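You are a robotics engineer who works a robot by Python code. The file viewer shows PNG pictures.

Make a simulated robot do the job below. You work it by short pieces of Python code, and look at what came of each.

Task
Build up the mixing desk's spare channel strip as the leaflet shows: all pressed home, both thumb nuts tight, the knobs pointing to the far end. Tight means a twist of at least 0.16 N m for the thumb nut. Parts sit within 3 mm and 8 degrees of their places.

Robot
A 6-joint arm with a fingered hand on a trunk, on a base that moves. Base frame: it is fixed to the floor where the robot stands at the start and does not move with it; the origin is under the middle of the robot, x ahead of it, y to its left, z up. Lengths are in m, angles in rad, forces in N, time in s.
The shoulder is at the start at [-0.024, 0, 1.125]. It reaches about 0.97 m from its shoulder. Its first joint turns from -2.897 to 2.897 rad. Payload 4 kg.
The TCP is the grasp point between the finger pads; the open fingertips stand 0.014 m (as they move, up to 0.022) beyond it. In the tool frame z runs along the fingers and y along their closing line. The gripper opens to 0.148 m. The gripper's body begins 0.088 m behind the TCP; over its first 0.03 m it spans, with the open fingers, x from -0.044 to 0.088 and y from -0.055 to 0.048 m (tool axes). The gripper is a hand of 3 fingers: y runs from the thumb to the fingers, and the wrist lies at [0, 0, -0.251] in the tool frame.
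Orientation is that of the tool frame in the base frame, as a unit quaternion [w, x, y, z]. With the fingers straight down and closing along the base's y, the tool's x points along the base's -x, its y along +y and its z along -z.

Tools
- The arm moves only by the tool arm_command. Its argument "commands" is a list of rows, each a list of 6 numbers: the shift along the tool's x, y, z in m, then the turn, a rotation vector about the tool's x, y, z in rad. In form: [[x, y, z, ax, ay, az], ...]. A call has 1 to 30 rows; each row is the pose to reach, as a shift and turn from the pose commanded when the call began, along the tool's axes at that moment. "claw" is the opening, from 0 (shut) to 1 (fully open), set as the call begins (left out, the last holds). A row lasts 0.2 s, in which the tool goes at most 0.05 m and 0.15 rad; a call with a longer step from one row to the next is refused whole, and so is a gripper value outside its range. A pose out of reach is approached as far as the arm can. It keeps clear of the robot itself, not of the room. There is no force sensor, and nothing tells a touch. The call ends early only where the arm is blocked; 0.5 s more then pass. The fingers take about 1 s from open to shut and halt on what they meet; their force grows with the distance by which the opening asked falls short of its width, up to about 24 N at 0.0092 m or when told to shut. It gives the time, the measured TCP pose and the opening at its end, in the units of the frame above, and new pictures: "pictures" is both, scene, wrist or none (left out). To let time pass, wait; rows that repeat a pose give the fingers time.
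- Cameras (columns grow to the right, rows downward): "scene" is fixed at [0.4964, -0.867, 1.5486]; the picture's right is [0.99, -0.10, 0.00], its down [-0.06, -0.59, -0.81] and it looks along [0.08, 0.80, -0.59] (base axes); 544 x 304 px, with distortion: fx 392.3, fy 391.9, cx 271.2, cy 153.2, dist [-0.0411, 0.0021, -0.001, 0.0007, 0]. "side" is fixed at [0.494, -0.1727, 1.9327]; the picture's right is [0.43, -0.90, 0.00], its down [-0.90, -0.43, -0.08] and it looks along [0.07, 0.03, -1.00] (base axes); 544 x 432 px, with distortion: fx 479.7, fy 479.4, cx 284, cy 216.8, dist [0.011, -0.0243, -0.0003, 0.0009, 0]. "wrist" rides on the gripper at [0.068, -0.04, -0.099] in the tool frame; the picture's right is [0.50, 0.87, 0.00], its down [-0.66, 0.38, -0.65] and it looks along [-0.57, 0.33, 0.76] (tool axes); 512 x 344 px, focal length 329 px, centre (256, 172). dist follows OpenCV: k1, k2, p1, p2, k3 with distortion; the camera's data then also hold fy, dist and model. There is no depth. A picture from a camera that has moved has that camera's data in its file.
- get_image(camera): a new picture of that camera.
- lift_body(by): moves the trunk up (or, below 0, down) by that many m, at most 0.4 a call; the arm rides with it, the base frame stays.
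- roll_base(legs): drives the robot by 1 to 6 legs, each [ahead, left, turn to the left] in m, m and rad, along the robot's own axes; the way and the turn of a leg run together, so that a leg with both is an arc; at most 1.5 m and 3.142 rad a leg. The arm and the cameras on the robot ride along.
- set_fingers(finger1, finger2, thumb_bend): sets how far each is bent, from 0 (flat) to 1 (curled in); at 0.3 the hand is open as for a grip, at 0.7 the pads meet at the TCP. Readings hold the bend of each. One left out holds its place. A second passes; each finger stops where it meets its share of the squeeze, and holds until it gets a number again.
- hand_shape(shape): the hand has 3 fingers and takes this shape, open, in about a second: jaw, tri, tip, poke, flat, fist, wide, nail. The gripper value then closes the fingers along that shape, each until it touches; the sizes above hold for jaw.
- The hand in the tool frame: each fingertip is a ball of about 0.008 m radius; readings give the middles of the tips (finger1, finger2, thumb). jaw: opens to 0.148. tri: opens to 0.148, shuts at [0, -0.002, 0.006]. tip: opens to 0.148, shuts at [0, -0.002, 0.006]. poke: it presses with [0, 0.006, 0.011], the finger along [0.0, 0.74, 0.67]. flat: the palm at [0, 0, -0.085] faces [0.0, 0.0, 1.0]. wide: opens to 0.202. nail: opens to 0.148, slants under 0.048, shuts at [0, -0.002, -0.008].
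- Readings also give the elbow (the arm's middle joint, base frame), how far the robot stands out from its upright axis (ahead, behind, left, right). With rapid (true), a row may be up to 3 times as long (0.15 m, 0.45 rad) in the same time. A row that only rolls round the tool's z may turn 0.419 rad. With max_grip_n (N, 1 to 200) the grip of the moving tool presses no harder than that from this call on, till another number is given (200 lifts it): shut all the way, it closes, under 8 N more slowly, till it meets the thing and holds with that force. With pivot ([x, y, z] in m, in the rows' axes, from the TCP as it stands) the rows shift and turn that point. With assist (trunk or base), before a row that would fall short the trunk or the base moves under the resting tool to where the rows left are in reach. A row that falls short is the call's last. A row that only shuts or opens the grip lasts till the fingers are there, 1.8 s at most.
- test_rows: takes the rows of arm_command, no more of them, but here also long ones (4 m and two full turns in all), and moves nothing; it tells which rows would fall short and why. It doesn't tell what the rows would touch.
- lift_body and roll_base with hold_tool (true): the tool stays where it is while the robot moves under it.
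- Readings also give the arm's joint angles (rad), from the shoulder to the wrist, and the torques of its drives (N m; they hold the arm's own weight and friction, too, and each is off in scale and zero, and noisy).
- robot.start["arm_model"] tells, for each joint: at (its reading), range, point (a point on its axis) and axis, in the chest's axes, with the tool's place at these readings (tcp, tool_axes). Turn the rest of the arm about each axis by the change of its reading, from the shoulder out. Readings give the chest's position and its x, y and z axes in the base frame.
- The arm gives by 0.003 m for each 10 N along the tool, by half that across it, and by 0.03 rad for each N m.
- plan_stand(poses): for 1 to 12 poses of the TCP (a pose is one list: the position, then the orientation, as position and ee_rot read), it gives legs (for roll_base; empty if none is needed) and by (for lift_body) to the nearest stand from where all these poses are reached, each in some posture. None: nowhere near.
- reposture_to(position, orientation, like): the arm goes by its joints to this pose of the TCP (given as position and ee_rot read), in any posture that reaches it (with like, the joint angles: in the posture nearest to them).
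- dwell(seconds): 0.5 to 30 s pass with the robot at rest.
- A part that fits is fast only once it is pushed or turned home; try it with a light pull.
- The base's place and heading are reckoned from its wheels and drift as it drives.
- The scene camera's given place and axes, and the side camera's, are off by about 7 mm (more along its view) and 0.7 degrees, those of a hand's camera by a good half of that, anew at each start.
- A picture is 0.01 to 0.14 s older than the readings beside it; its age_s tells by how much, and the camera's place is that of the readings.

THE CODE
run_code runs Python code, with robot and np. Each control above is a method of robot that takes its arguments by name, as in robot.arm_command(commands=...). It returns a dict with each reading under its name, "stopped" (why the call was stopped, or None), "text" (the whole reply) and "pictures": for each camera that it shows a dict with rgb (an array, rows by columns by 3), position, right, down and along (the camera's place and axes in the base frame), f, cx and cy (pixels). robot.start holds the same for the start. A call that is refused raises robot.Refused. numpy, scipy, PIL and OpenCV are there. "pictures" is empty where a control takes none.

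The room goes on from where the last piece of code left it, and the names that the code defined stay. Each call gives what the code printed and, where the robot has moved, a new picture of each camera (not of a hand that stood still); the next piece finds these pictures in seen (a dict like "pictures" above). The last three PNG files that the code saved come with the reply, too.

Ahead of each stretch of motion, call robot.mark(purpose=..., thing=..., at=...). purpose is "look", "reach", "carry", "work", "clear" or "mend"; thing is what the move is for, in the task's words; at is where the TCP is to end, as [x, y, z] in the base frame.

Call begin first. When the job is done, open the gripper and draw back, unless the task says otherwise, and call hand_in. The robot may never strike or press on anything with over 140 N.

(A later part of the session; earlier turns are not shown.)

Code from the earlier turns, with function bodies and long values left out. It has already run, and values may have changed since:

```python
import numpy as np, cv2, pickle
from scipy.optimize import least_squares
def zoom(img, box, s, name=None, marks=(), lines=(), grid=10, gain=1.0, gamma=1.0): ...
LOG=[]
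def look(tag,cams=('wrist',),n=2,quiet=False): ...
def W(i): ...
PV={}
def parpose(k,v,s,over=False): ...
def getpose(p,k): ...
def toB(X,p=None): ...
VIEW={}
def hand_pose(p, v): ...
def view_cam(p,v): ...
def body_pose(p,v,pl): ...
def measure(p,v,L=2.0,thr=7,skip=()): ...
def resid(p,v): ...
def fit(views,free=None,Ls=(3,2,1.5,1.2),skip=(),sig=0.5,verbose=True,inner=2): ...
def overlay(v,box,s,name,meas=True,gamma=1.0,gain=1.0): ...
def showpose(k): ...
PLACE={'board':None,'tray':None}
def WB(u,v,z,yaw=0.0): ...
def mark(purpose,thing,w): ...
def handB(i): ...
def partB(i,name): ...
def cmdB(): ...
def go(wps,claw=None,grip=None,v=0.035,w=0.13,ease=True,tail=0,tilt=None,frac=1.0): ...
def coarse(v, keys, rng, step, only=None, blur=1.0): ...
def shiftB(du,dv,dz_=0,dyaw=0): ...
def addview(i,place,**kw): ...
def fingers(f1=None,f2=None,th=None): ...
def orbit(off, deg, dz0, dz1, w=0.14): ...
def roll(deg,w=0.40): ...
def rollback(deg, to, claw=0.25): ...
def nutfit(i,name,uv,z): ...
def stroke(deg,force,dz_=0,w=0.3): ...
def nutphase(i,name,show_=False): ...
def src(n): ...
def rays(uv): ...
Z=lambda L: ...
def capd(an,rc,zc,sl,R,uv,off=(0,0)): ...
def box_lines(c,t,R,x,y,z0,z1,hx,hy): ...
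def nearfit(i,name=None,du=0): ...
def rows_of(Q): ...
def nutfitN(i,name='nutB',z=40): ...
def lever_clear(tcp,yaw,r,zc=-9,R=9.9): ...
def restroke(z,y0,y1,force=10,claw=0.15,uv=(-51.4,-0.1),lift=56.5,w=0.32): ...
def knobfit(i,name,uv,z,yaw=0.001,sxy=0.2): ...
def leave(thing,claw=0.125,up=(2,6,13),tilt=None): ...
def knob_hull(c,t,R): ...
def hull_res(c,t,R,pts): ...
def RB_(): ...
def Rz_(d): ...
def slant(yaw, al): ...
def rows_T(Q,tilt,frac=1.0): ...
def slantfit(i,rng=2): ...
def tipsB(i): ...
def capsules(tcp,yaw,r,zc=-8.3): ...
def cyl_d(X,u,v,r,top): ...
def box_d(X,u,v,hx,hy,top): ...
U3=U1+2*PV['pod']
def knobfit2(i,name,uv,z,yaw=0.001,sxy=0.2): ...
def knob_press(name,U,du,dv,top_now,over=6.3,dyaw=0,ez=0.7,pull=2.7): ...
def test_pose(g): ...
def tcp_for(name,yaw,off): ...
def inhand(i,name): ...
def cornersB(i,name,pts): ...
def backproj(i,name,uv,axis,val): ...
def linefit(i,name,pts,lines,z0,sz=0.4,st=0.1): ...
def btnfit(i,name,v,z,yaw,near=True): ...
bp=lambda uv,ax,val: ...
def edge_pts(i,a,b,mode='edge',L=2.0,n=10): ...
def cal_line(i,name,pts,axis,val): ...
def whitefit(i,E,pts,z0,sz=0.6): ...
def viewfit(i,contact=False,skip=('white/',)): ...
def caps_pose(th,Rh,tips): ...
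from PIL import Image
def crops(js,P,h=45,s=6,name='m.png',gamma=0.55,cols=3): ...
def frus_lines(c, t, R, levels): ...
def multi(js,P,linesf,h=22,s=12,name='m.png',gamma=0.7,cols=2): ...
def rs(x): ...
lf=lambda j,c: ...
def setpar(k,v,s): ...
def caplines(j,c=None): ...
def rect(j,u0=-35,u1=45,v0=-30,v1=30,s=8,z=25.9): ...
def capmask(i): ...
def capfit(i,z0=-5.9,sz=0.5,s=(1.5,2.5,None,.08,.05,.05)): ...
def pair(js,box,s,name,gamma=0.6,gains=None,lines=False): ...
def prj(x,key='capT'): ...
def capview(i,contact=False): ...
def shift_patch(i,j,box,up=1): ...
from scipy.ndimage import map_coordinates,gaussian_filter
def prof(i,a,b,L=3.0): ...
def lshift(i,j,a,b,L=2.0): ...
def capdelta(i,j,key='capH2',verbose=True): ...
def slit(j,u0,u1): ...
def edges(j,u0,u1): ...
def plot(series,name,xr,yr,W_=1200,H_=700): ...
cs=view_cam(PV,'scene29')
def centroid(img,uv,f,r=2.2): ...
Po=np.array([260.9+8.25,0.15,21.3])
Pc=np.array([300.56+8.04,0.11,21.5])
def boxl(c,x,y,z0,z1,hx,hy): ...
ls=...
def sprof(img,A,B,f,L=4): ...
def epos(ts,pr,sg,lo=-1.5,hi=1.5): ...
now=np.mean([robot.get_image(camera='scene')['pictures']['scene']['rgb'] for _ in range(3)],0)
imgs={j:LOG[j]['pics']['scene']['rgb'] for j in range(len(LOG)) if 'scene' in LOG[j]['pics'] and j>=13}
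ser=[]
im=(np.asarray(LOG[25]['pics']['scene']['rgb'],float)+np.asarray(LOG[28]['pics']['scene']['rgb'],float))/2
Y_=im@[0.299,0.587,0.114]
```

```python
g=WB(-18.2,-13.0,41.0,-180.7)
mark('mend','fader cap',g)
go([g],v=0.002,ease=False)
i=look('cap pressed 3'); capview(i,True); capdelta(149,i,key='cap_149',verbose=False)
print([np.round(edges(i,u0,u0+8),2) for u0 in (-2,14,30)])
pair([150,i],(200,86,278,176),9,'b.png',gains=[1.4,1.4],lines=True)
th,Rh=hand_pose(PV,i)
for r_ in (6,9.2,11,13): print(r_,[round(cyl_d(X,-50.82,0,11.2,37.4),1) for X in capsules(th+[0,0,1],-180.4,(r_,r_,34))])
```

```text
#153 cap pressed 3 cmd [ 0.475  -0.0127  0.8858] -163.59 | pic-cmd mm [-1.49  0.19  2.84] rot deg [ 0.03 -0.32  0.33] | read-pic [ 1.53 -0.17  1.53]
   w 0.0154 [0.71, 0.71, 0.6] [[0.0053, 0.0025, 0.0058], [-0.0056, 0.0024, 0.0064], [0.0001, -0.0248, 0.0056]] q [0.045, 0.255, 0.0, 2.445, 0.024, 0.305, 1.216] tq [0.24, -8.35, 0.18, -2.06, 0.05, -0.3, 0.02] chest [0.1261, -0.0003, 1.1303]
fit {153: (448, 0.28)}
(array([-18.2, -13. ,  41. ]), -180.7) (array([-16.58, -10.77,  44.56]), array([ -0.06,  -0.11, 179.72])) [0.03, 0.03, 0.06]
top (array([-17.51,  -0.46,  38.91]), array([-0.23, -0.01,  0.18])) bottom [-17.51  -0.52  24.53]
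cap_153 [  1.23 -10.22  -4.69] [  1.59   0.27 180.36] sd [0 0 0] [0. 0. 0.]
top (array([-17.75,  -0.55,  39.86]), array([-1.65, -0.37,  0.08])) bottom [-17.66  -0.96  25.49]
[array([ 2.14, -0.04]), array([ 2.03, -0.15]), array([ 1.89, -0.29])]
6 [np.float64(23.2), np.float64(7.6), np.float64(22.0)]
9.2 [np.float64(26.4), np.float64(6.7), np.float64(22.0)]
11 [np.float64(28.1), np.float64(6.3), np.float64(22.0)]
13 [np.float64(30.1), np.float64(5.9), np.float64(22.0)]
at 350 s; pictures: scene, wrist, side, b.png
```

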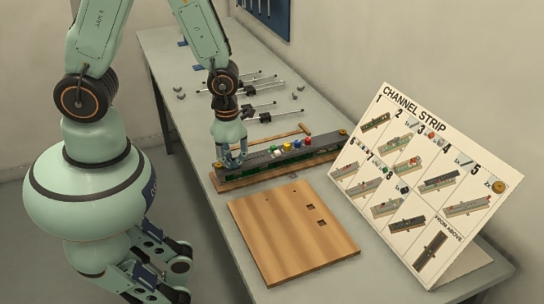

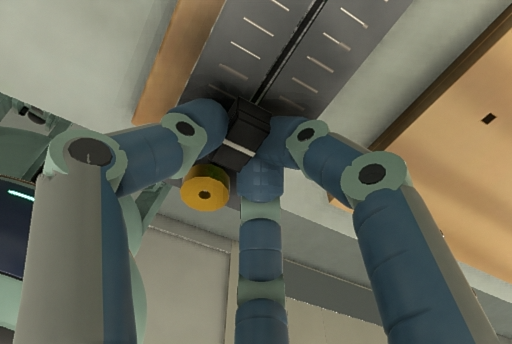

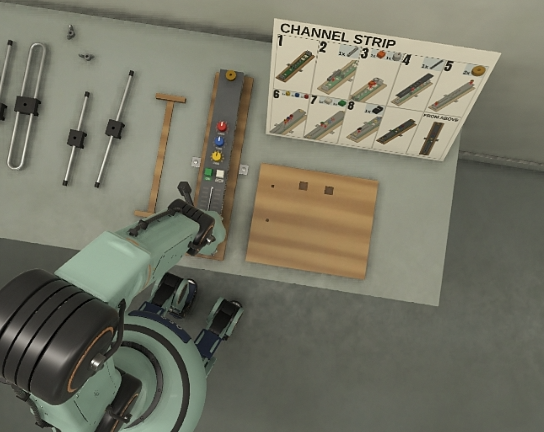

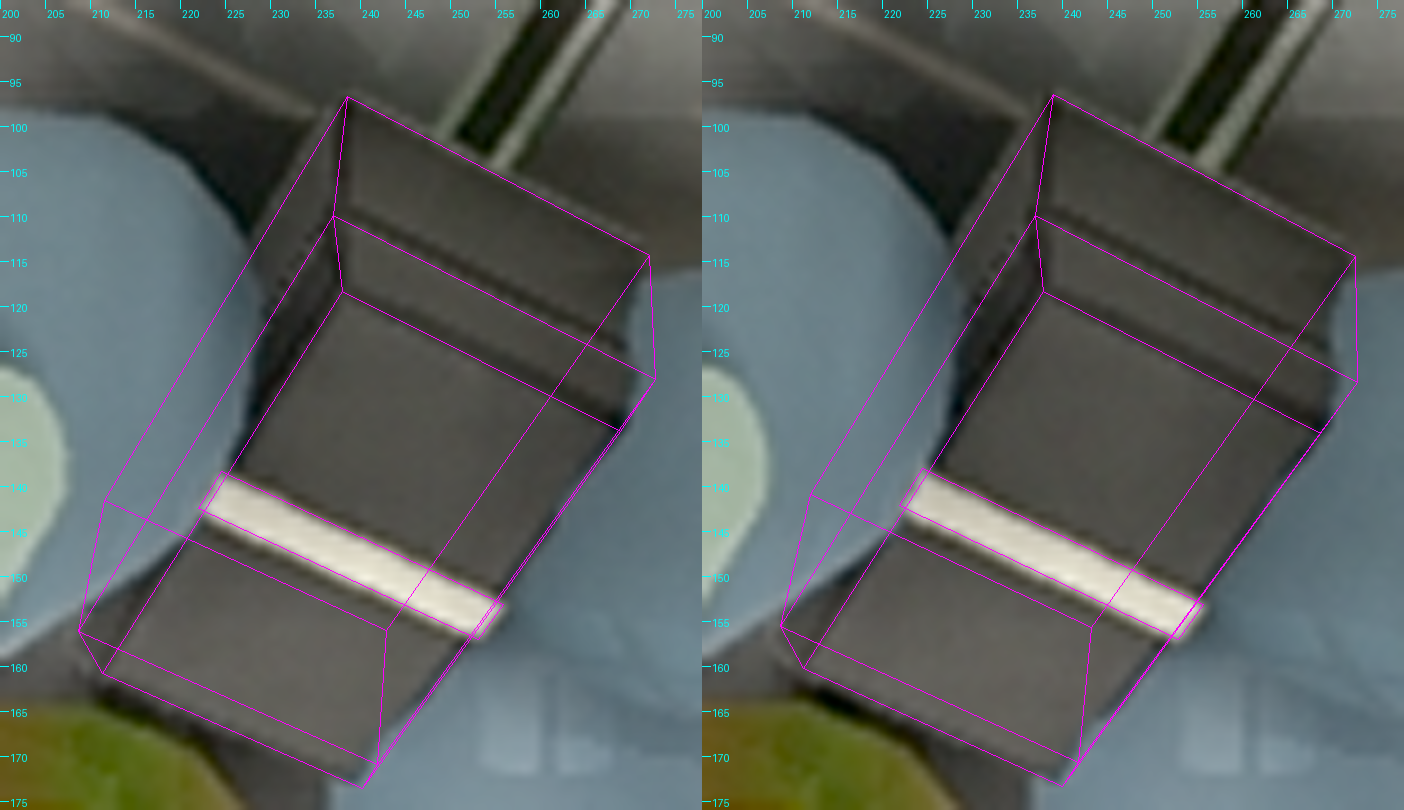

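```python
up_img=now
pr_img=np.mean([robot.get_image(camera='scene')['pictures']['scene']['rgb'] for _ in range(4)],0)
def fb(im):
    out=[]
    for a,b in ((-30,-10),(16,38),(38,60),(80,92)):
        t1,p1=sprof(im,(a,-9.2,0),(b,-9.2,0),lambda A:A[...,0]); out.append(epos(t1,p1,-1))
    return np.round(out,2)
print('up',fb(up_img),'pressed',fb(pr_img),'#93',fb(imgs[93]),'#37',fb(imgs[37]))
ims=[zoom(np.clip(x*1.8,0,255).astype(np.uint8),(215,155,285,190),16,grid=5,gamma=0.85) for x in (up_img,pr_img)]
M=Image.new('RGB',(ims[0].size[0],ims[0].size[1]*2)); M.paste(ims[0],(0,0)); M.paste(ims[1],(0,ims[0].size[1])); M.save('a.png')
print([np.round(edges(153,u0,u0+6),2) for u0 in (-3,3,9,15,21,27,33,39)])
M=np.vstack([rect(a,-12,52,-9,9,16) for a in (149,150,152,153)])
Image.fromarray(np.clip(255*(np.clip(M*1.3,0,255)/255.)**0.7,0,255).astype(np.uint8)).save('b.png')
```

```text
up [-0.1  -0.06 -0.23  1.36] pressed [ 0.1   0.01 -0.23  1.36] #93 [-0.15 -0.09 -0.2   0.59] #37 [-0.14 -0.14 -0.25  1.35]
[array([ 2.15, -0.02]), array([ 2.1 , -0.09]), array([ 2.09, -0.14]), array([ 2.02, -0.15]), array([ 1.97, -0.21]), array([ 1.9 , -0.27]), array([ 1.88, -0.32]), array([ 1.71, -0.34])]
at 350 s; pictures: a.png, b.png
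```

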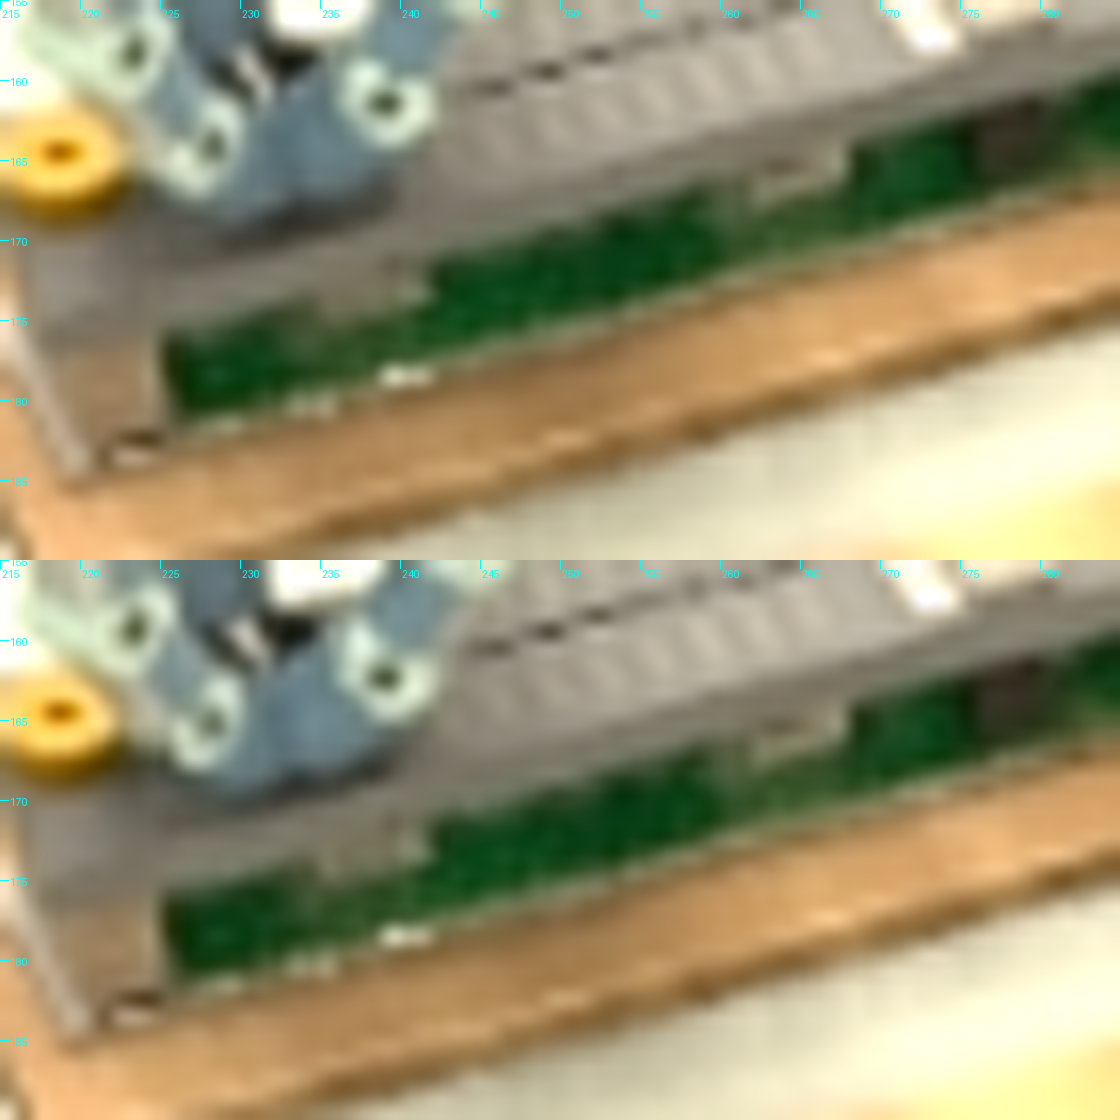

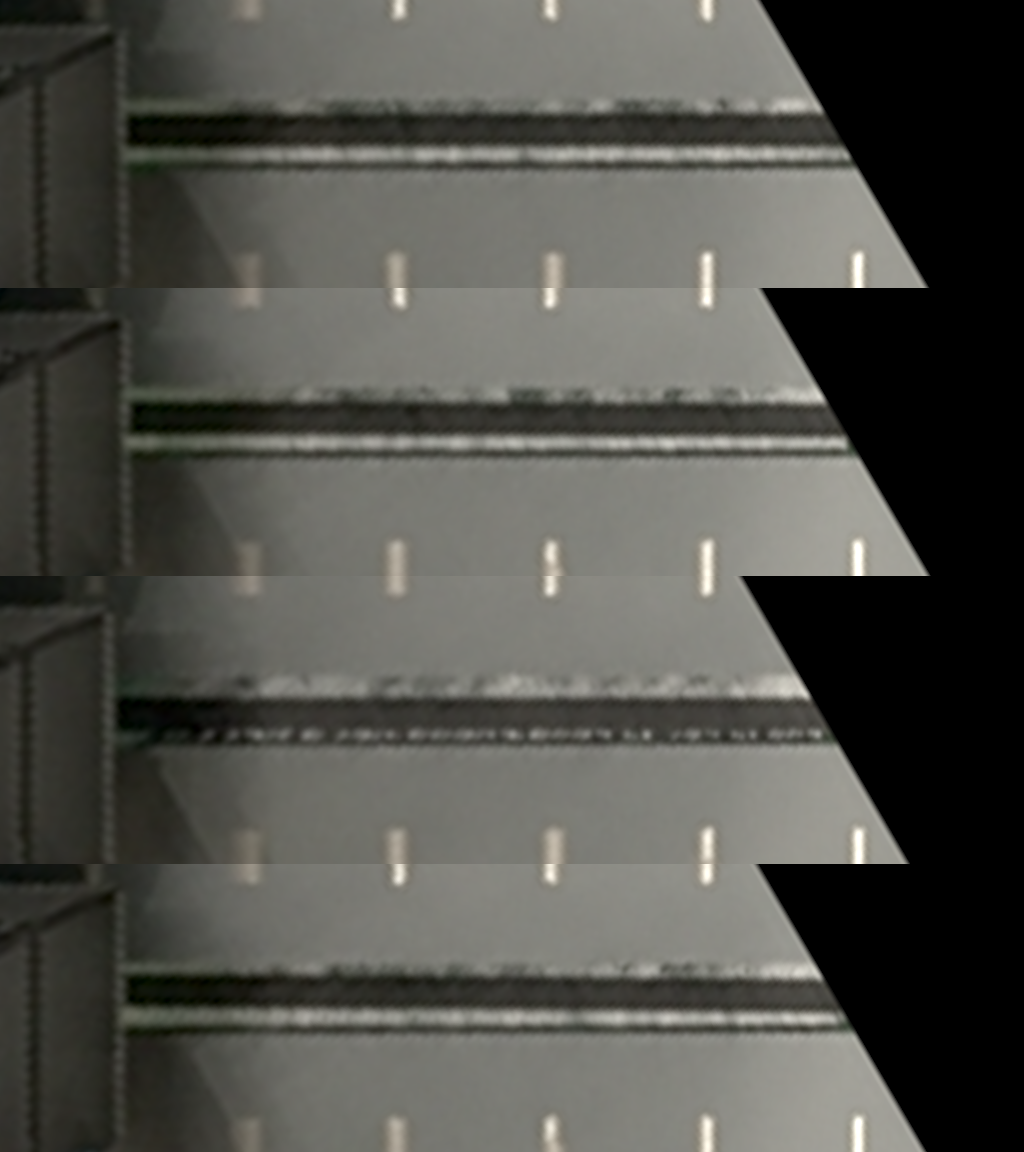

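```python
g=WB(-18.1,-13.3,45.0,-180.7)
mark('clear','fader cap',WB(-18.1,-13.3,70,-180.7))
go([g],v=0.004,ease=False)
i=look('cap eased'); capview(i,True); capdelta(149,i,key='cap_149',verbose=False)
print([np.round(edges(i,u0,u0+8),2) for u0 in (-2,14,30)])
r=fingers(0.66,0.66,0.55); print(r['bend'],r['fingertips'])
i=look('cap open'); capview(i,False)
print([np.round(edges(i,u0,u0+8),2) for u0 in (-2,14,30)])
zoom(W(i),(180,70,310,200),8,'b.png',gamma=0.6,gain=1.3)
```

```text
#154 cap eased cmd [ 0.4751 -0.013   0.8898] -163.59 | pic-cmd mm [-1.14  0.98  0.31] rot deg [ 0.11 -0.16  0.24] | read-pic [ 0.89 -0.4   0.47]
   w 0.0153 [0.71, 0.71, 0.6] [[0.0053, 0.0025, 0.0058], [-0.0056, 0.0024, 0.0064], [0.0001, -0.0248, 0.0056]] q [0.045, 0.253, 0.0, 2.443, 0.024, 0.312, 1.215] tq [-0.26, -11.55, -0.01, -3.91, 0.04, -0.47, 0.09] chest [0.1262, -0.0003, 1.1301]
fit {154: (443, 0.29)}
(array([-18.1, -13.3,  45. ]), -180.7) (array([-16.46, -11.04,  44.94]), array([  0.05,  -0.06, 179.73])) [0.03, 0.03, 0.06]
top (array([-17.4 ,  -0.73,  39.31]), array([-0.12,  0.04,  0.19])) bottom [-17.41  -0.76  24.94]
cap_154 [  1.29 -10.32  -5.01] [  1.33   0.11 180.21] sd [0 0 0] [0. 0. 0.]
top (array([-17.7 ,  -0.72,  39.94]), array([-1.28, -0.17, -0.06])) bottom [-17.65  -1.04  25.56]
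[array([ 1.99, -0.16]), array([ 1.88, -0.28]), array([ 1.78, -0.4 ])]
[0.66, 0.66, 0.55] [[0.0132, 0.0074, 0.0066], [-0.0141, 0.009, 0.0065], [-0.0006, -0.0355, 0.0064]]
#155 cap open cmd [ 0.4751 -0.013   0.8898] -163.59 | pic-cmd mm [-0.69  0.64 -0.6 ] rot deg [ 0.02 -0.26  0.22] | read-pic [1.44 0.14 0.27]
   w 0.0302 [0.66, 0.66, 0.55] [[0.0132, 0.0074, 0.0066], [-0.0141, 0.009, 0.0065], [-0.0006, -0.0355, 0.0064]] q [0.045, 0.255, 0.0, 2.442, 0.021, 0.309, 1.22] tq [0.27, -11.83, 0.06, -3.17, 0.08, -0.07, -0.03] chest [0.1266, -0.0003, 1.1302]
fit {155: (486, 0.29)}
(array([-18.1, -13.3,  45. ]), -180.7) (array([-15.72, -11.57,  44.46]), array([  0.03,  -0.1 , 179.68])) [0.03, 0.03, 0.06]
top (array([-16.65,  -1.25,  38.83]), array([-0.14, -0.  ,  0.14])) bottom [-16.65  -1.29  24.45]
[array([ 1.84, -0.36]), array([ 1.78, -0.44]), array([ 1.68, -0.51])]
at 352 s; pictures: scene, wrist, side, b.png
```

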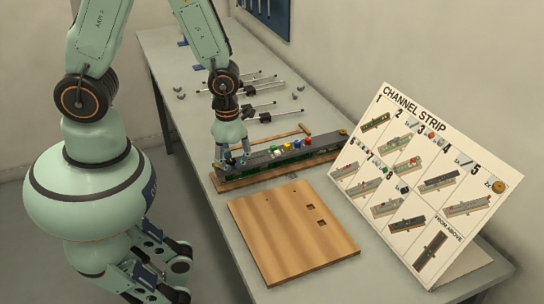

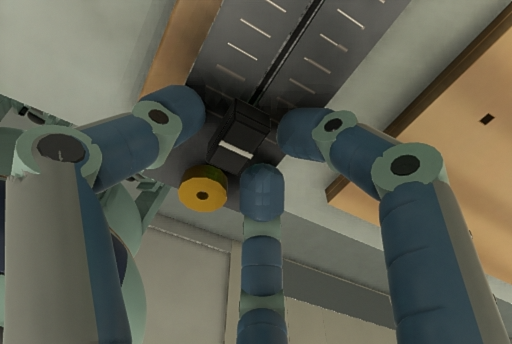

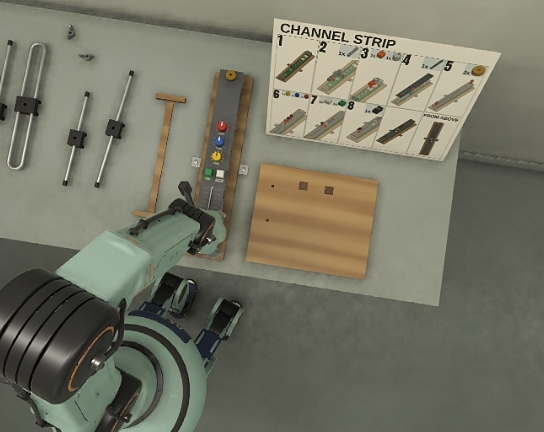

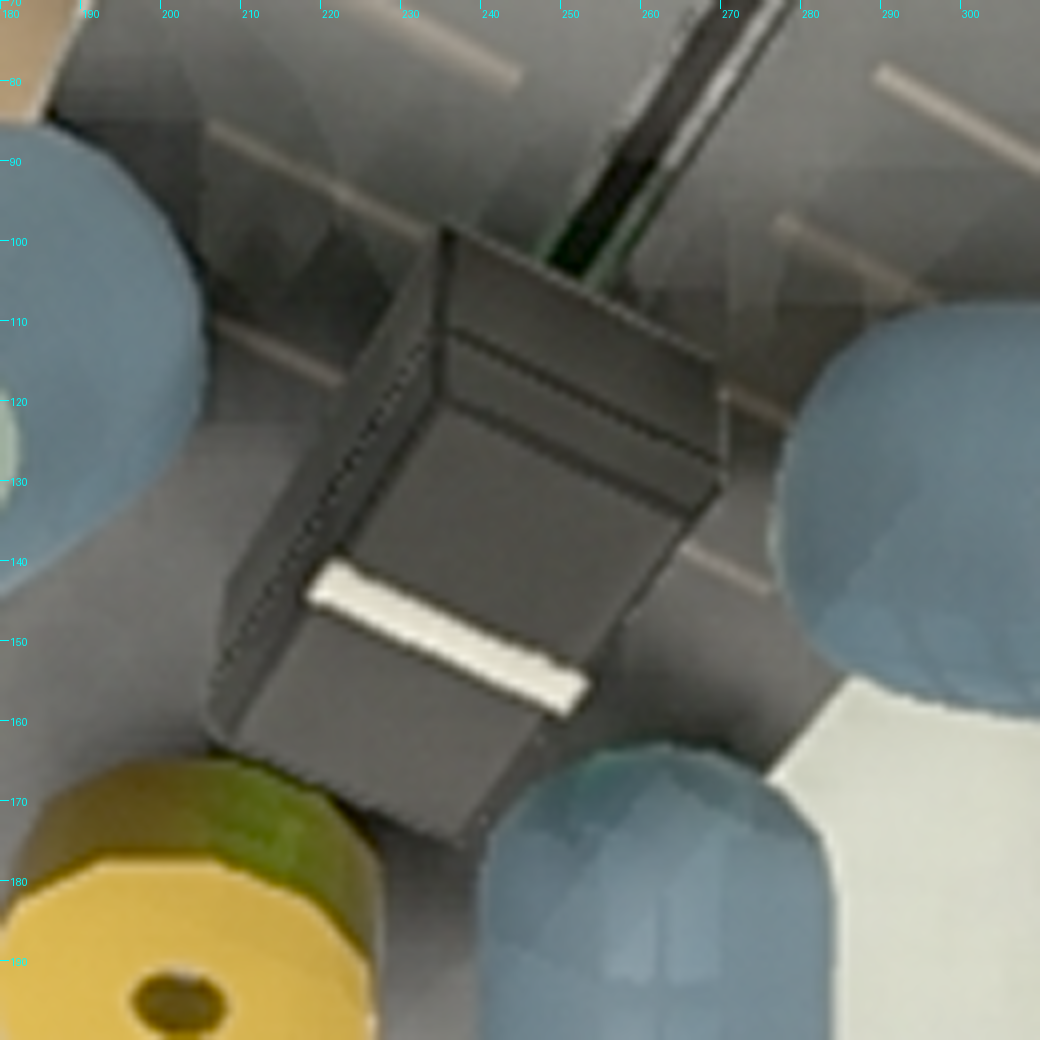

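```python
i=155
def capB(i,uv=(-16.6,-0.4),su=2.0,z=41,verbose=True):
    k='capB%d'%i; parpose(k,[uv[0],uv[1],z,0,0,0],(su,su,3,0.03,0.03,0.03),True); VIEW[i]['place']['cap']=(k,'B'); VIEW[i]['skip']=()
    coarse(i,[k+'.0',k+'.1'],(2,2),(.2,.2),only='cap')
    fit([i],free=lambda n:n.startswith(k+'.'),Ls=(2,1.5,1.2,1.0),verbose=False); showpose(k); t,R=body_pose(PV,i,(k,'B')); print('  bottom',(t-PV['cph']*R[:,2]).round(2)); return k
k=capB(i); capB(i,su=0.1)
k=capB(i)
overlay(i,(190,85,290,185),10,'a.png',gamma=0.6,gain=1.3)
print([np.round(edges(155,u0,u0+6),2) for u0 in (-3,3,9,15,21,27,33,39)])
# same measure on the last pictures before the cap touched, for the size bias
for j in (141,142):
    k2='capchk%d'%j; parpose(k2,getpose(PV,'cap1'),(2,2,3,0.03,0.03,0.03),True); old_=VIEW[j]['place']['cap']; VIEW[j]['place']['cap']=(k2,'B')
    fit([j],free=lambda n:n.startswith(k2+'.'),Ls=(1.5,1.2,1.0),verbose=False); showpose(k2); VIEW[j]['place']['cap']=old_
```

```text
capB155 [-17.11  -0.46  41.69] [ 0.49  0.34 -0.33] sd [0.22 0.11 0.33] [0.35 0.38 0.28]
  bottom [-17.2   -0.34  27.31]
capB155 [-16.67  -0.32  42.32] [ 0.53  0.28 -0.18] sd [0.09 0.06 0.14] [0.34 0.43 0.27]
  bottom [-16.74  -0.19  27.95]
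capB155 [-17.11  -0.46  41.69] [ 0.49  0.34 -0.33] sd [0.22 0.11 0.33] [0.35 0.38 0.28]
  bottom [-17.2   -0.34  27.31]
[array([ 1.86, -0.35]), array([ 1.8 , -0.38]), array([ 1.79, -0.39]), array([ 1.77, -0.44]), array([ 1.73, -0.45]), array([ 1.71, -0.5 ]), array([ 1.67, -0.51]), array([ 1.61, -0.56])]
capchk141 [  64.83 -270.99   -0.33] [ 0.46  0.11 18.25] sd [0.13 0.14 0.31] [0.37 0.32 0.23]
capchk142 [  64.95 -270.95   -0.12] [ 0.62  0.23 18.08] sd [0.13 0.12 0.24] [0.36 0.28 0.24]
at 352 s; pictures: a.png
```

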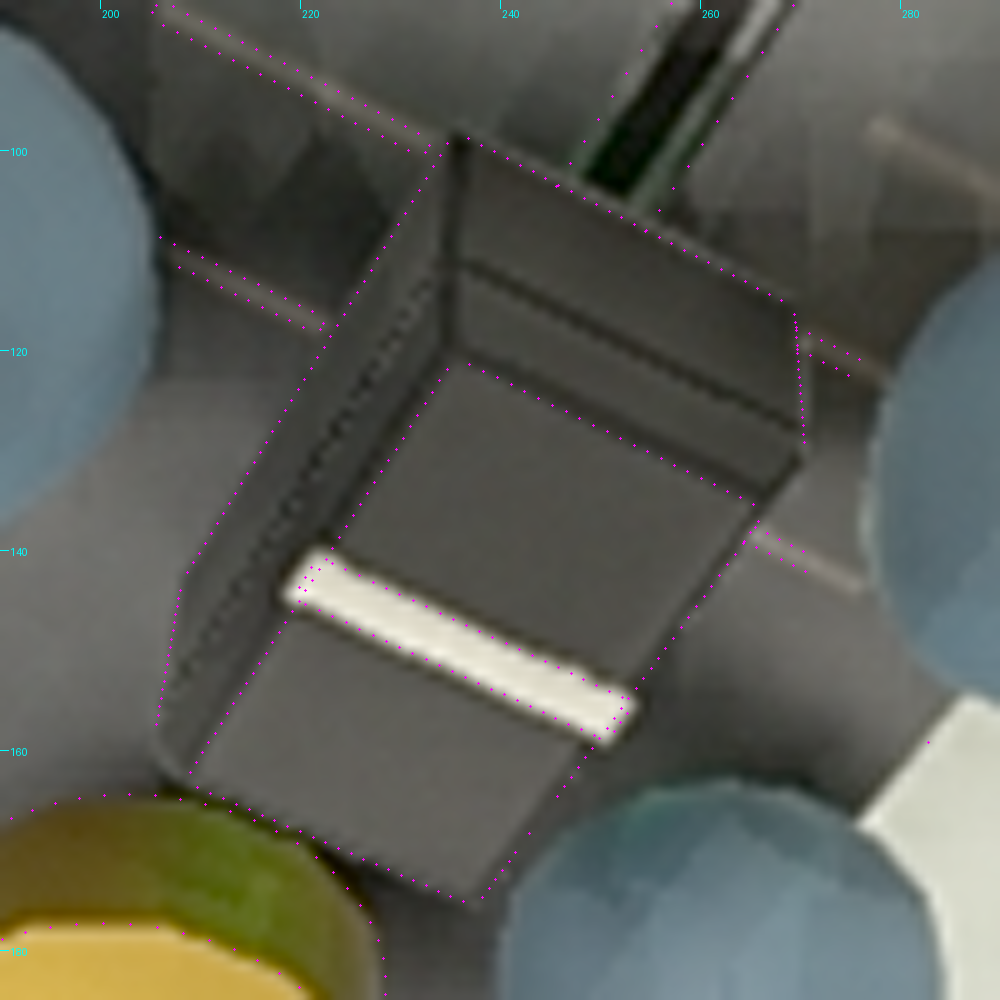

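```python
for j in range(144,156):
    VIEW[j]['skip']=('cap/',); measure(PV,j,1.5); m=VIEW[j]['m']; r0=resid(PV,j); nm=np.array([m['names'][q] for q in m['I']])
    # sensitivity of each residual to a sideways / upward shift of the view
    J=[]
    for ax in range(3):
        t0=hand_pose(PV,j)[0].copy(); k='V%d.%d'%(j,ax); PV[k]+=0.01; dt=(hand_pose(PV,j)[0]-t0)/0.01; J.append((resid(PV,j)-r0)/0.01); PV[k]-=0.01
    out=[]
    for g in sorted(set(n if not n.startswith('ticks') else 'ticks' for n in nm)):
        s=np.array([n.startswith(g) for n in nm]); Jv=J[1][s]; ok=np.abs(Jv)>0.8
        if ok.sum()>3: out.append('%s %.2f(%d)'%(g,np.median(r0[s][ok]/Jv[ok]),ok.sum()))
    print(j,' '.join(out))
print(dt)
```

```text
144 board/base -0.09(43) nutB/body 0.07(8) plate/flange -0.11(18) plate/slot -0.13(37) plate/top 0.20(38) ticks -0.02(34) tray/tray 0.03(36)
145 board/base -0.25(38) nutB/body 0.22(24) plate/flange -0.23(17) plate/slot -0.02(38) plate/top 0.08(31) ticks -0.05(71) tray/tray 0.05(36)
146 board/base -0.16(22) nutB/body 0.23(33) plate/flange 0.07(16) plate/slot -0.05(38) plate/top 0.07(30) ticks -0.02(91) tray/tray 0.01(34)
147 board/base -0.18(21) nutB/body 0.15(43) plate/flange 0.13(15) plate/slot -0.07(41) plate/top 0.06(29) ticks -0.01(105) tray/tray 0.01(33)
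148 board/base -0.18(20) nutB/body 0.25(48) plate/flange -0.38(15) plate/slot -0.06(40) plate/top 0.08(28) ticks -0.04(106) tray/tray -0.03(33)
149 board/base -0.40(15) nutB/body 0.18(54) plate/flange 0.07(15) plate/slot -0.02(41) plate/top 0.12(28) ticks -0.02(125) tray/tray -0.03(32)
150 board/base -0.31(19) nutB/body 0.20(56) plate/flange 0.08(15) plate/slot -0.04(39) plate/top 0.08(28) ticks -0.02(138) tray/tray 0.01(31)
151 board/base -0.27(20) nutB/body 0.17(54) plate/flange 0.12(14) plate/slot -0.02(41) plate/top 0.08(27) ticks -0.05(121) tray/tray -0.02(33)
152 board/base -0.33(18) nutB/body 0.20(54) plate/flange -0.15(15) plate/slot -0.03(36) plate/top 0.10(28) ticks -0.02(114) tray/tray -0.02(33)
153 board/base -0.35(19) nutB/body 0.21(57) plate/flange 0.08(15) plate/slot -0.06(42) plate/top 0.13(27) ticks -0.01(140) tray/tray -0.05(31)
154 board/base -0.31(17) nutB/body 0.16(56) plate/flange 0.11(15) plate/slot -0.06(42) plate/top 0.08(27) ticks -0.00(137) tray/tray -0.02(32)
155 board/base -0.34(16) nutB/body 0.10(60) plate/flange 0.02(12) plate/slot 0.01(39) plate/top 0.05(26) ticks -0.10(136) tray/tray -0.01(38)
[0. 0. 1.]
at 352 s; pictures: none, as the robot has not moved
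```

```python
g=WB(-8,3,76,-240)
mark('clear','fader cap',g)
go([shiftB(0,0,22),g],v=0.02)
i=look('cap left'); addview(i,PLACE); VIEW[i]['skip']=('cap/',); VIEW[i]['place']['cap']=('capB155','B'); PLACE['cap']=('capB155','B')
coarse(i,['V%d.%d'%(i,k) for k in range(3)],(3,3,3),(.3,.3,.4),only=('plate','board','ticks','nut'))
fit([i],free=lambda k:k.startswith('V%d.'%i),Ls=(2,1.5,1.2)); print(cmdB(),handB(i)); c=view_cam(PV,i); print(c.C, c.C[1]/(c.C[2]-25.9))
overlay(i,(100,0,400,200),4,'a.png',gamma=0.7)
M=np.vstack([rect(a,-12,62,-9,9,16) for a in (155,i,66,74)])
Image.fromarray(np.clip(255*(np.clip(M*1.3,0,255)/255.)**0.7,0,255).astype(np.uint8)).save('b.png')
```

```text
#156 cap left cmd [0.48   0.0056 0.9208] -222.89 | pic-cmd mm [ 0.32  0.53 -0.91] rot deg [-0.03  0.1   0.01] | read-pic [ 0.78  0.9  -0.02]
   w 0.0307 [0.66, 0.66, 0.55] [[0.0132, 0.0074, 0.0066], [-0.0133, 0.0081, 0.0061], [-0.0006, -0.0355, 0.0064]] q [-0.014, 0.173, 0.0, 2.416, -0.003, 0.422, 2.34] tq [-0.41, -11.35, 0.11, -3.62, -0.02, -0.13, 0.05] chest [0.1265, -0.0003, 1.1302]
fit {156: (425, 0.2)}
(array([-8.,  3., 76.]), -240.0) (array([-5.87,  3.41, 75.19]), array([  0.09,  -0.03, 120.08]))
[ 67.5384 -35.3651 176.6005] -0.23467115986897533
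at 354 s; pictures: scene, wrist, side, a.png, b.png
```

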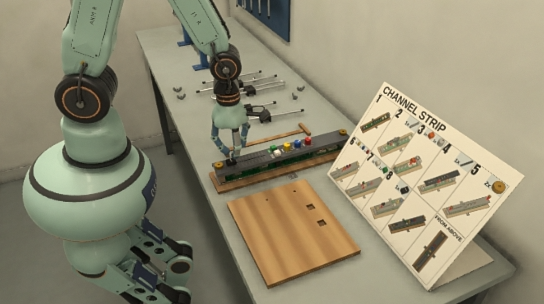

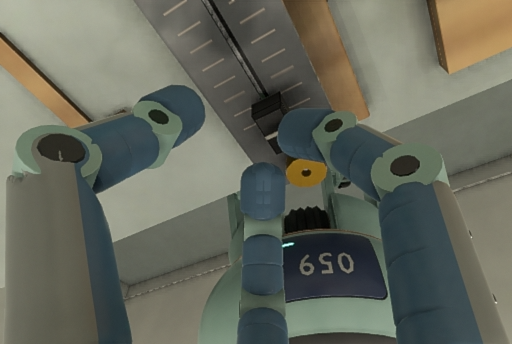

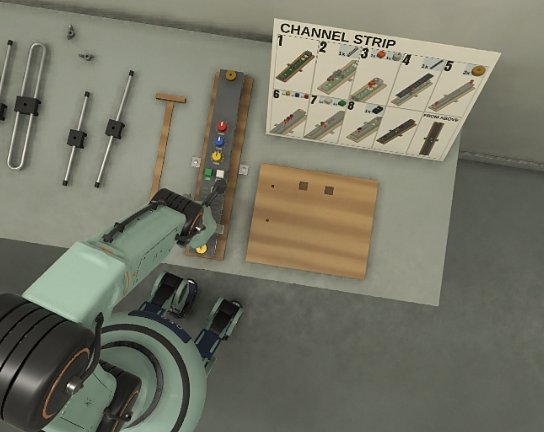

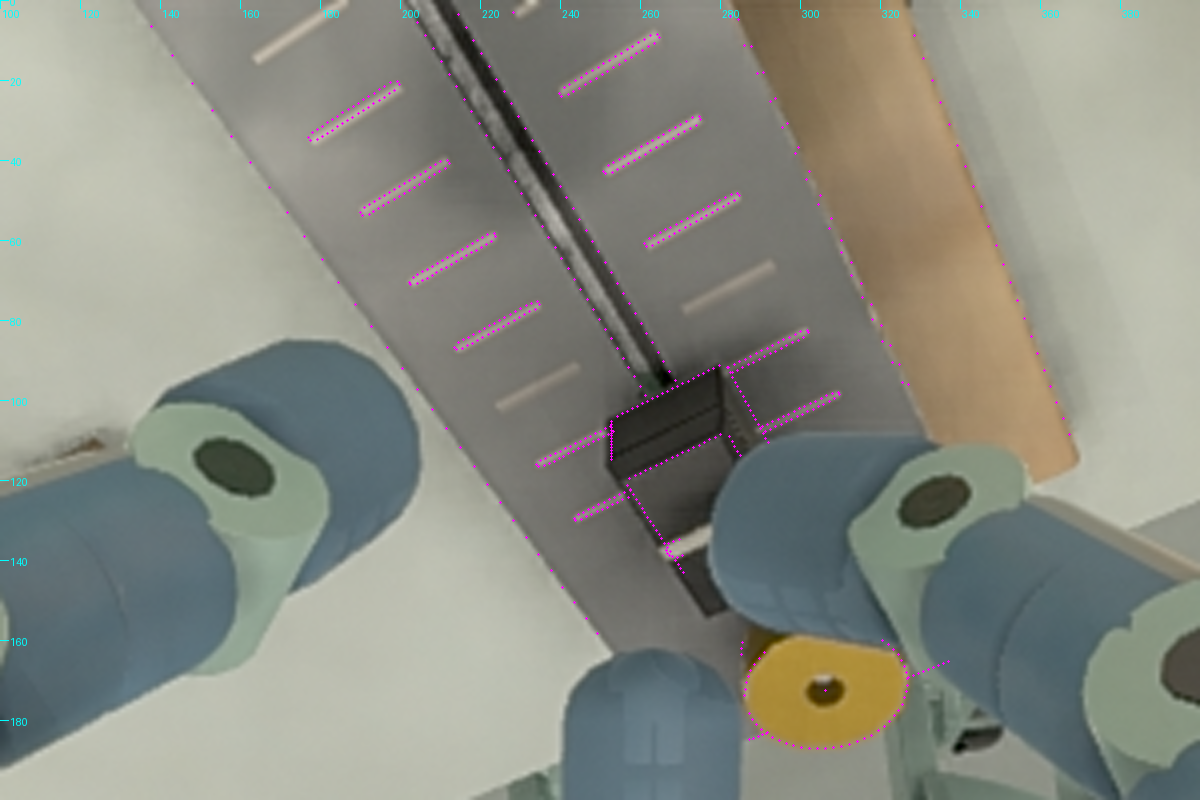

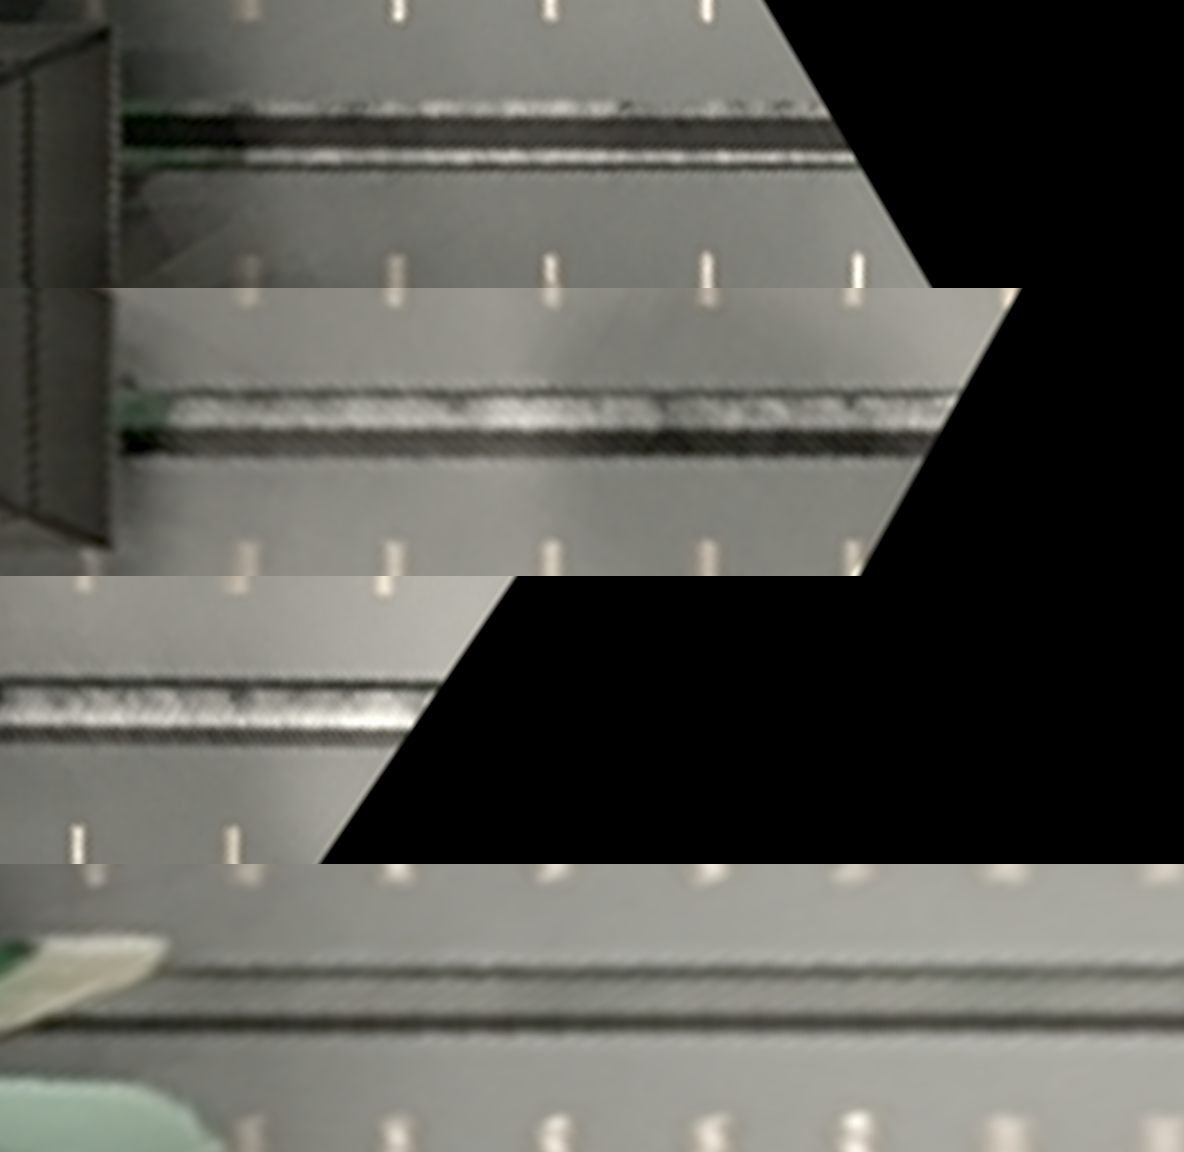

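```python
def edge1(j,u0,u1,lo,hi,sg):
    vv,Rr=slit(j,u0,u1); g=sg*np.gradient(gaussian_filter(Rr,1.0))
    m=(vv<hi)&(vv>lo); k=np.where(m)[0][np.argmax(g[m])]; w=np.maximum(g[k-5:k+6],0)**2; return float(vv[k-5:k+6]@w/w.sum())
k1=view_cam(PV,155).C; k1=k1[1]/(k1[2]-25.9); k2=view_cam(PV,156).C; k2=k2[1]/(k2[2]-25.9)
for u0 in (-2,4,10,16,22,28,34):
    a=edge1(155,u0,u0+6,0.8,2.3,-1); b=edge1(156,u0,u0+6,-1.0,1.0,-1); d=(a-b)/(k1-k2)
    print('u %d  a %.2f b %.2f  depth %.2f  +v edge %.2f | slot edges 155: %.2f  156: %.2f %.2f'%(u0+3,a,b,d,a-k1*d,edge1(155,u0,u0+6,-2.3,-1.3,1),edge1(156,u0,u0+6,-2.3,-1.2,1),edge1(156,u0,u0+6,2.2,3.2,-1)))
for j in (66,72,74,71,144,146):
    c=view_cam(PV,j).C; kk=c[1]/(c[2]-25.9); lo,hi=((-1.0,0.5) if kk<0 else (0.8,2.3))
    print(j,'k %.3f'%kk,[round(edge1(j,u0,u0+6,lo,hi,-1),2) for u0 in ((-4,2,8) if j<74 else (8,20,30))], round(edge1(j,2,12,-2.3,-1.3,1),2))
parpose('capF',getpose(PV,'capB155'),(2,2,3,0.03,0.03,0.03),True)
for j in (155,156): VIEW[j]['place']['cap']=('capF','B'); VIEW[j]['skip']=()
fit([155,156],free=lambda n:n.startswith('capF.'),Ls=(1.5,1.2,1.0)); showpose('capF'); PLACE['cap']=('capF','B')
overlay(156,(235,80,305,160),12,'a.png',gamma=0.6,gain=1.2)
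```

```text
u 1  a 1.86 b 0.33  depth 3.04  +v edge 1.05 | slot edges 155: -1.73  156: -1.59 2.72
u 7  a 1.80 b 0.28  depth 3.02  +v edge 0.99 | slot edges 155: -1.78  156: -1.64 2.72
u 13  a 1.79 b 0.27  depth 3.02  +v edge 0.98 | slot edges 155: -1.76  156: -1.64 2.74
u 19  a 1.76 b 0.23  depth 3.05  +v edge 0.95 | slot edges 155: -1.75  156: -1.64 2.74
u 25  a 1.72 b 0.23  depth 2.98  +v edge 0.93 | slot edges 155: -1.74  156: -1.60 2.76
u 31  a 1.70 b 0.22  depth 2.93  +v edge 0.91 | slot edges 155: -1.72  156: -1.59 2.70
u 37  a 1.65 b 0.22  depth 2.85  +v edge 0.89 | slot edges 155: -1.69  156: -1.60 2.72
66 k -0.359 [-0.39, -0.43, -0.48] -1.67
72 k -0.440 [-0.65, -0.62, -0.63] -1.57
74 k -0.337 [-0.42, -0.4, -0.39] -1.59
71 k 0.413 [1.86, 1.88, 1.88] -1.61
144 k 0.214 [1.32, 1.32, 2.31] -1.76
146 k 0.246 [1.44, 1.41, 1.41] -1.67
fit {155: (630, 0.26), 156: (475, 0.21)}
capF [-16.71  -0.29  42.3 ] [ 0.56  0.22 -0.14] sd [0.12 0.06 0.18] [0.33 0.31 0.24]
at 354 s; pictures: a.png
```

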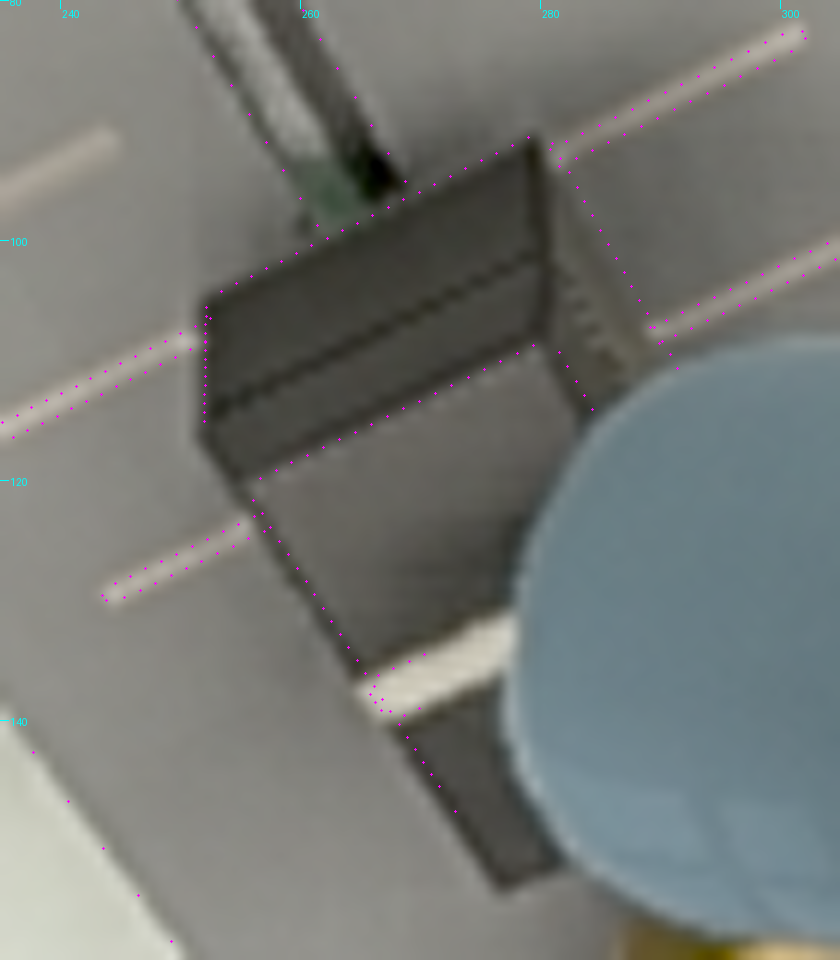

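```python
rest_img=np.mean([robot.get_image(camera='scene')['pictures']['scene']['rgb'] for _ in range(8)],0)
def dimg(a,b):
    d=(a-b); d-=np.median(d[185:200,230:300],axis=(0,1)); return np.clip(128+8*d,0,255).astype(np.uint8)
ims=[zoom(x,(215,155,285,190),12,grid=5) for x in (np.clip(rest_img*1.8,0,255).astype(np.uint8),dimg(pr_img,up_img),dimg(rest_img,up_img),dimg(rest_img,pr_img))]
w_,h_=ims[0].size; M=Image.new('RGB',(w_*2,h_*2))
for k,im in enumerate(ims): M.paste(im,((k%2)*w_,(k//2)*h_))
M.save('a.png')
print('up',fb(up_img),'pressed',fb(pr_img),'rest',fb(rest_img))
for j in list(range(86,92))+list(range(102,111)):
    try: print(j,LOG[j]['tag'],toB(LOG[j]['cmd'][0]).round(1),handB(j)[0],partB(j,'blue'),LOG[j]['read']['width'])
    except Exception as e: print(j,e)
```

```text
up [-0.1  -0.06 -0.23  1.36] pressed [ 0.1   0.01 -0.23  1.36] rest [-0.16 -0.11 -0.24  1.36]
86 at blue [ 128.9 -321.9    6.8] [ 130.74 -319.3     6.18] (array([ 131.23, -319.27,    2.76]), array([   0.04,    0.01, -159.57])) 0.0288
87 blue hover shaft [186.5  -1.5  65. ] [186.71  -0.36  64.57] (array([187.53,   2.5 ,  61.46]), array([ 0.77, -0.48, -4.82])) 0.0149
88 blue low [186.   -4.   61.6] [185.34  -2.95  60.95] (array([185.89,  -0.06,  57.83]), array([ 0.54, -0.36,  0.18])) 0.0149
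89 blue pressed [187.   -3.8  43.1] [185.87  -3.5   46.73] (array([186.83,  -0.17,  45.17]), array([ 0.19, -0.02, -1.33])) 0.0151
90 blue pulled [187.   -3.8  51.5] [185.77  -3.27  48.66] (array([186.76,  -0.08,  45.15]), array([0.17, 0.07, 0.05])) 0.015
91 blue left [187.   -2.3  64.5] [186.42  -0.8   63.44] (array([186.76,  -0.08,  45.15]), array([0.17, 0.07, 0.05])) 0.0188
102 blue hover shaft 2 [186.5  -2.   65.5] [185.47  -1.12  64.1 ] (array([188.99,  -0.3 ,  61.38]), array([ 0.6 , -0.54, -3.42])) 0.0148
103 blue low 2 [184.6  -1.8  61.1] [184.38  -0.98  59.92] (array([187.83,  -0.08,  57.27]), array([ 0.77, -0.54, -1.41])) 0.0148
104 blue pressed [184.2  -1.3  42.2] [183.41  -0.92  45.37] (array([186.76,   0.03,  45.07]), array([ 0.15, -0.12, -4.55])) 0.0156
105 blue pulled [184.2  -1.3  51.2] [183.31  -1.04  50.8 ] (array([186.65,   0.35,  49.69]), array([-0.01,  0.23, -1.44])) 0.0156
106 blue rests [187.7  -0.   51.8] [186.44   0.82  51.7 ] (array([186.66,   0.12,  46.35]), array([-0.03,  0.15, -2.4 ])) 0.0275
107 blue clear [187.9  -0.7  63. ] [187.35   0.18  62.26] (array([187.66,   0.88,  57.48]), array([-0.28,  0.5 ,  2.36])) 0.0149
108 blue pressed [187.4  -1.3  44.4] [186.98  -0.45  46.7 ] (array([186.76,   0.  ,  44.84]), array([ 0.05, -0.09,  3.12])) 0.0151
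109 blue pulled [187.4  -1.3  50.1] [186.98  -0.3   47.38] (array([186.75,   0.05,  44.73]), array([ 0.04, -0.07,  2.93])) 0.0154
110 blue left 2 [187.4  -1.3  65.1] [186.35  -0.24  64.15] (array([186.79,  -0.04,  45.24]), array([-0.17, -0.07,  3.34])) 0.0259
at 354 s; pictures: a.png
```

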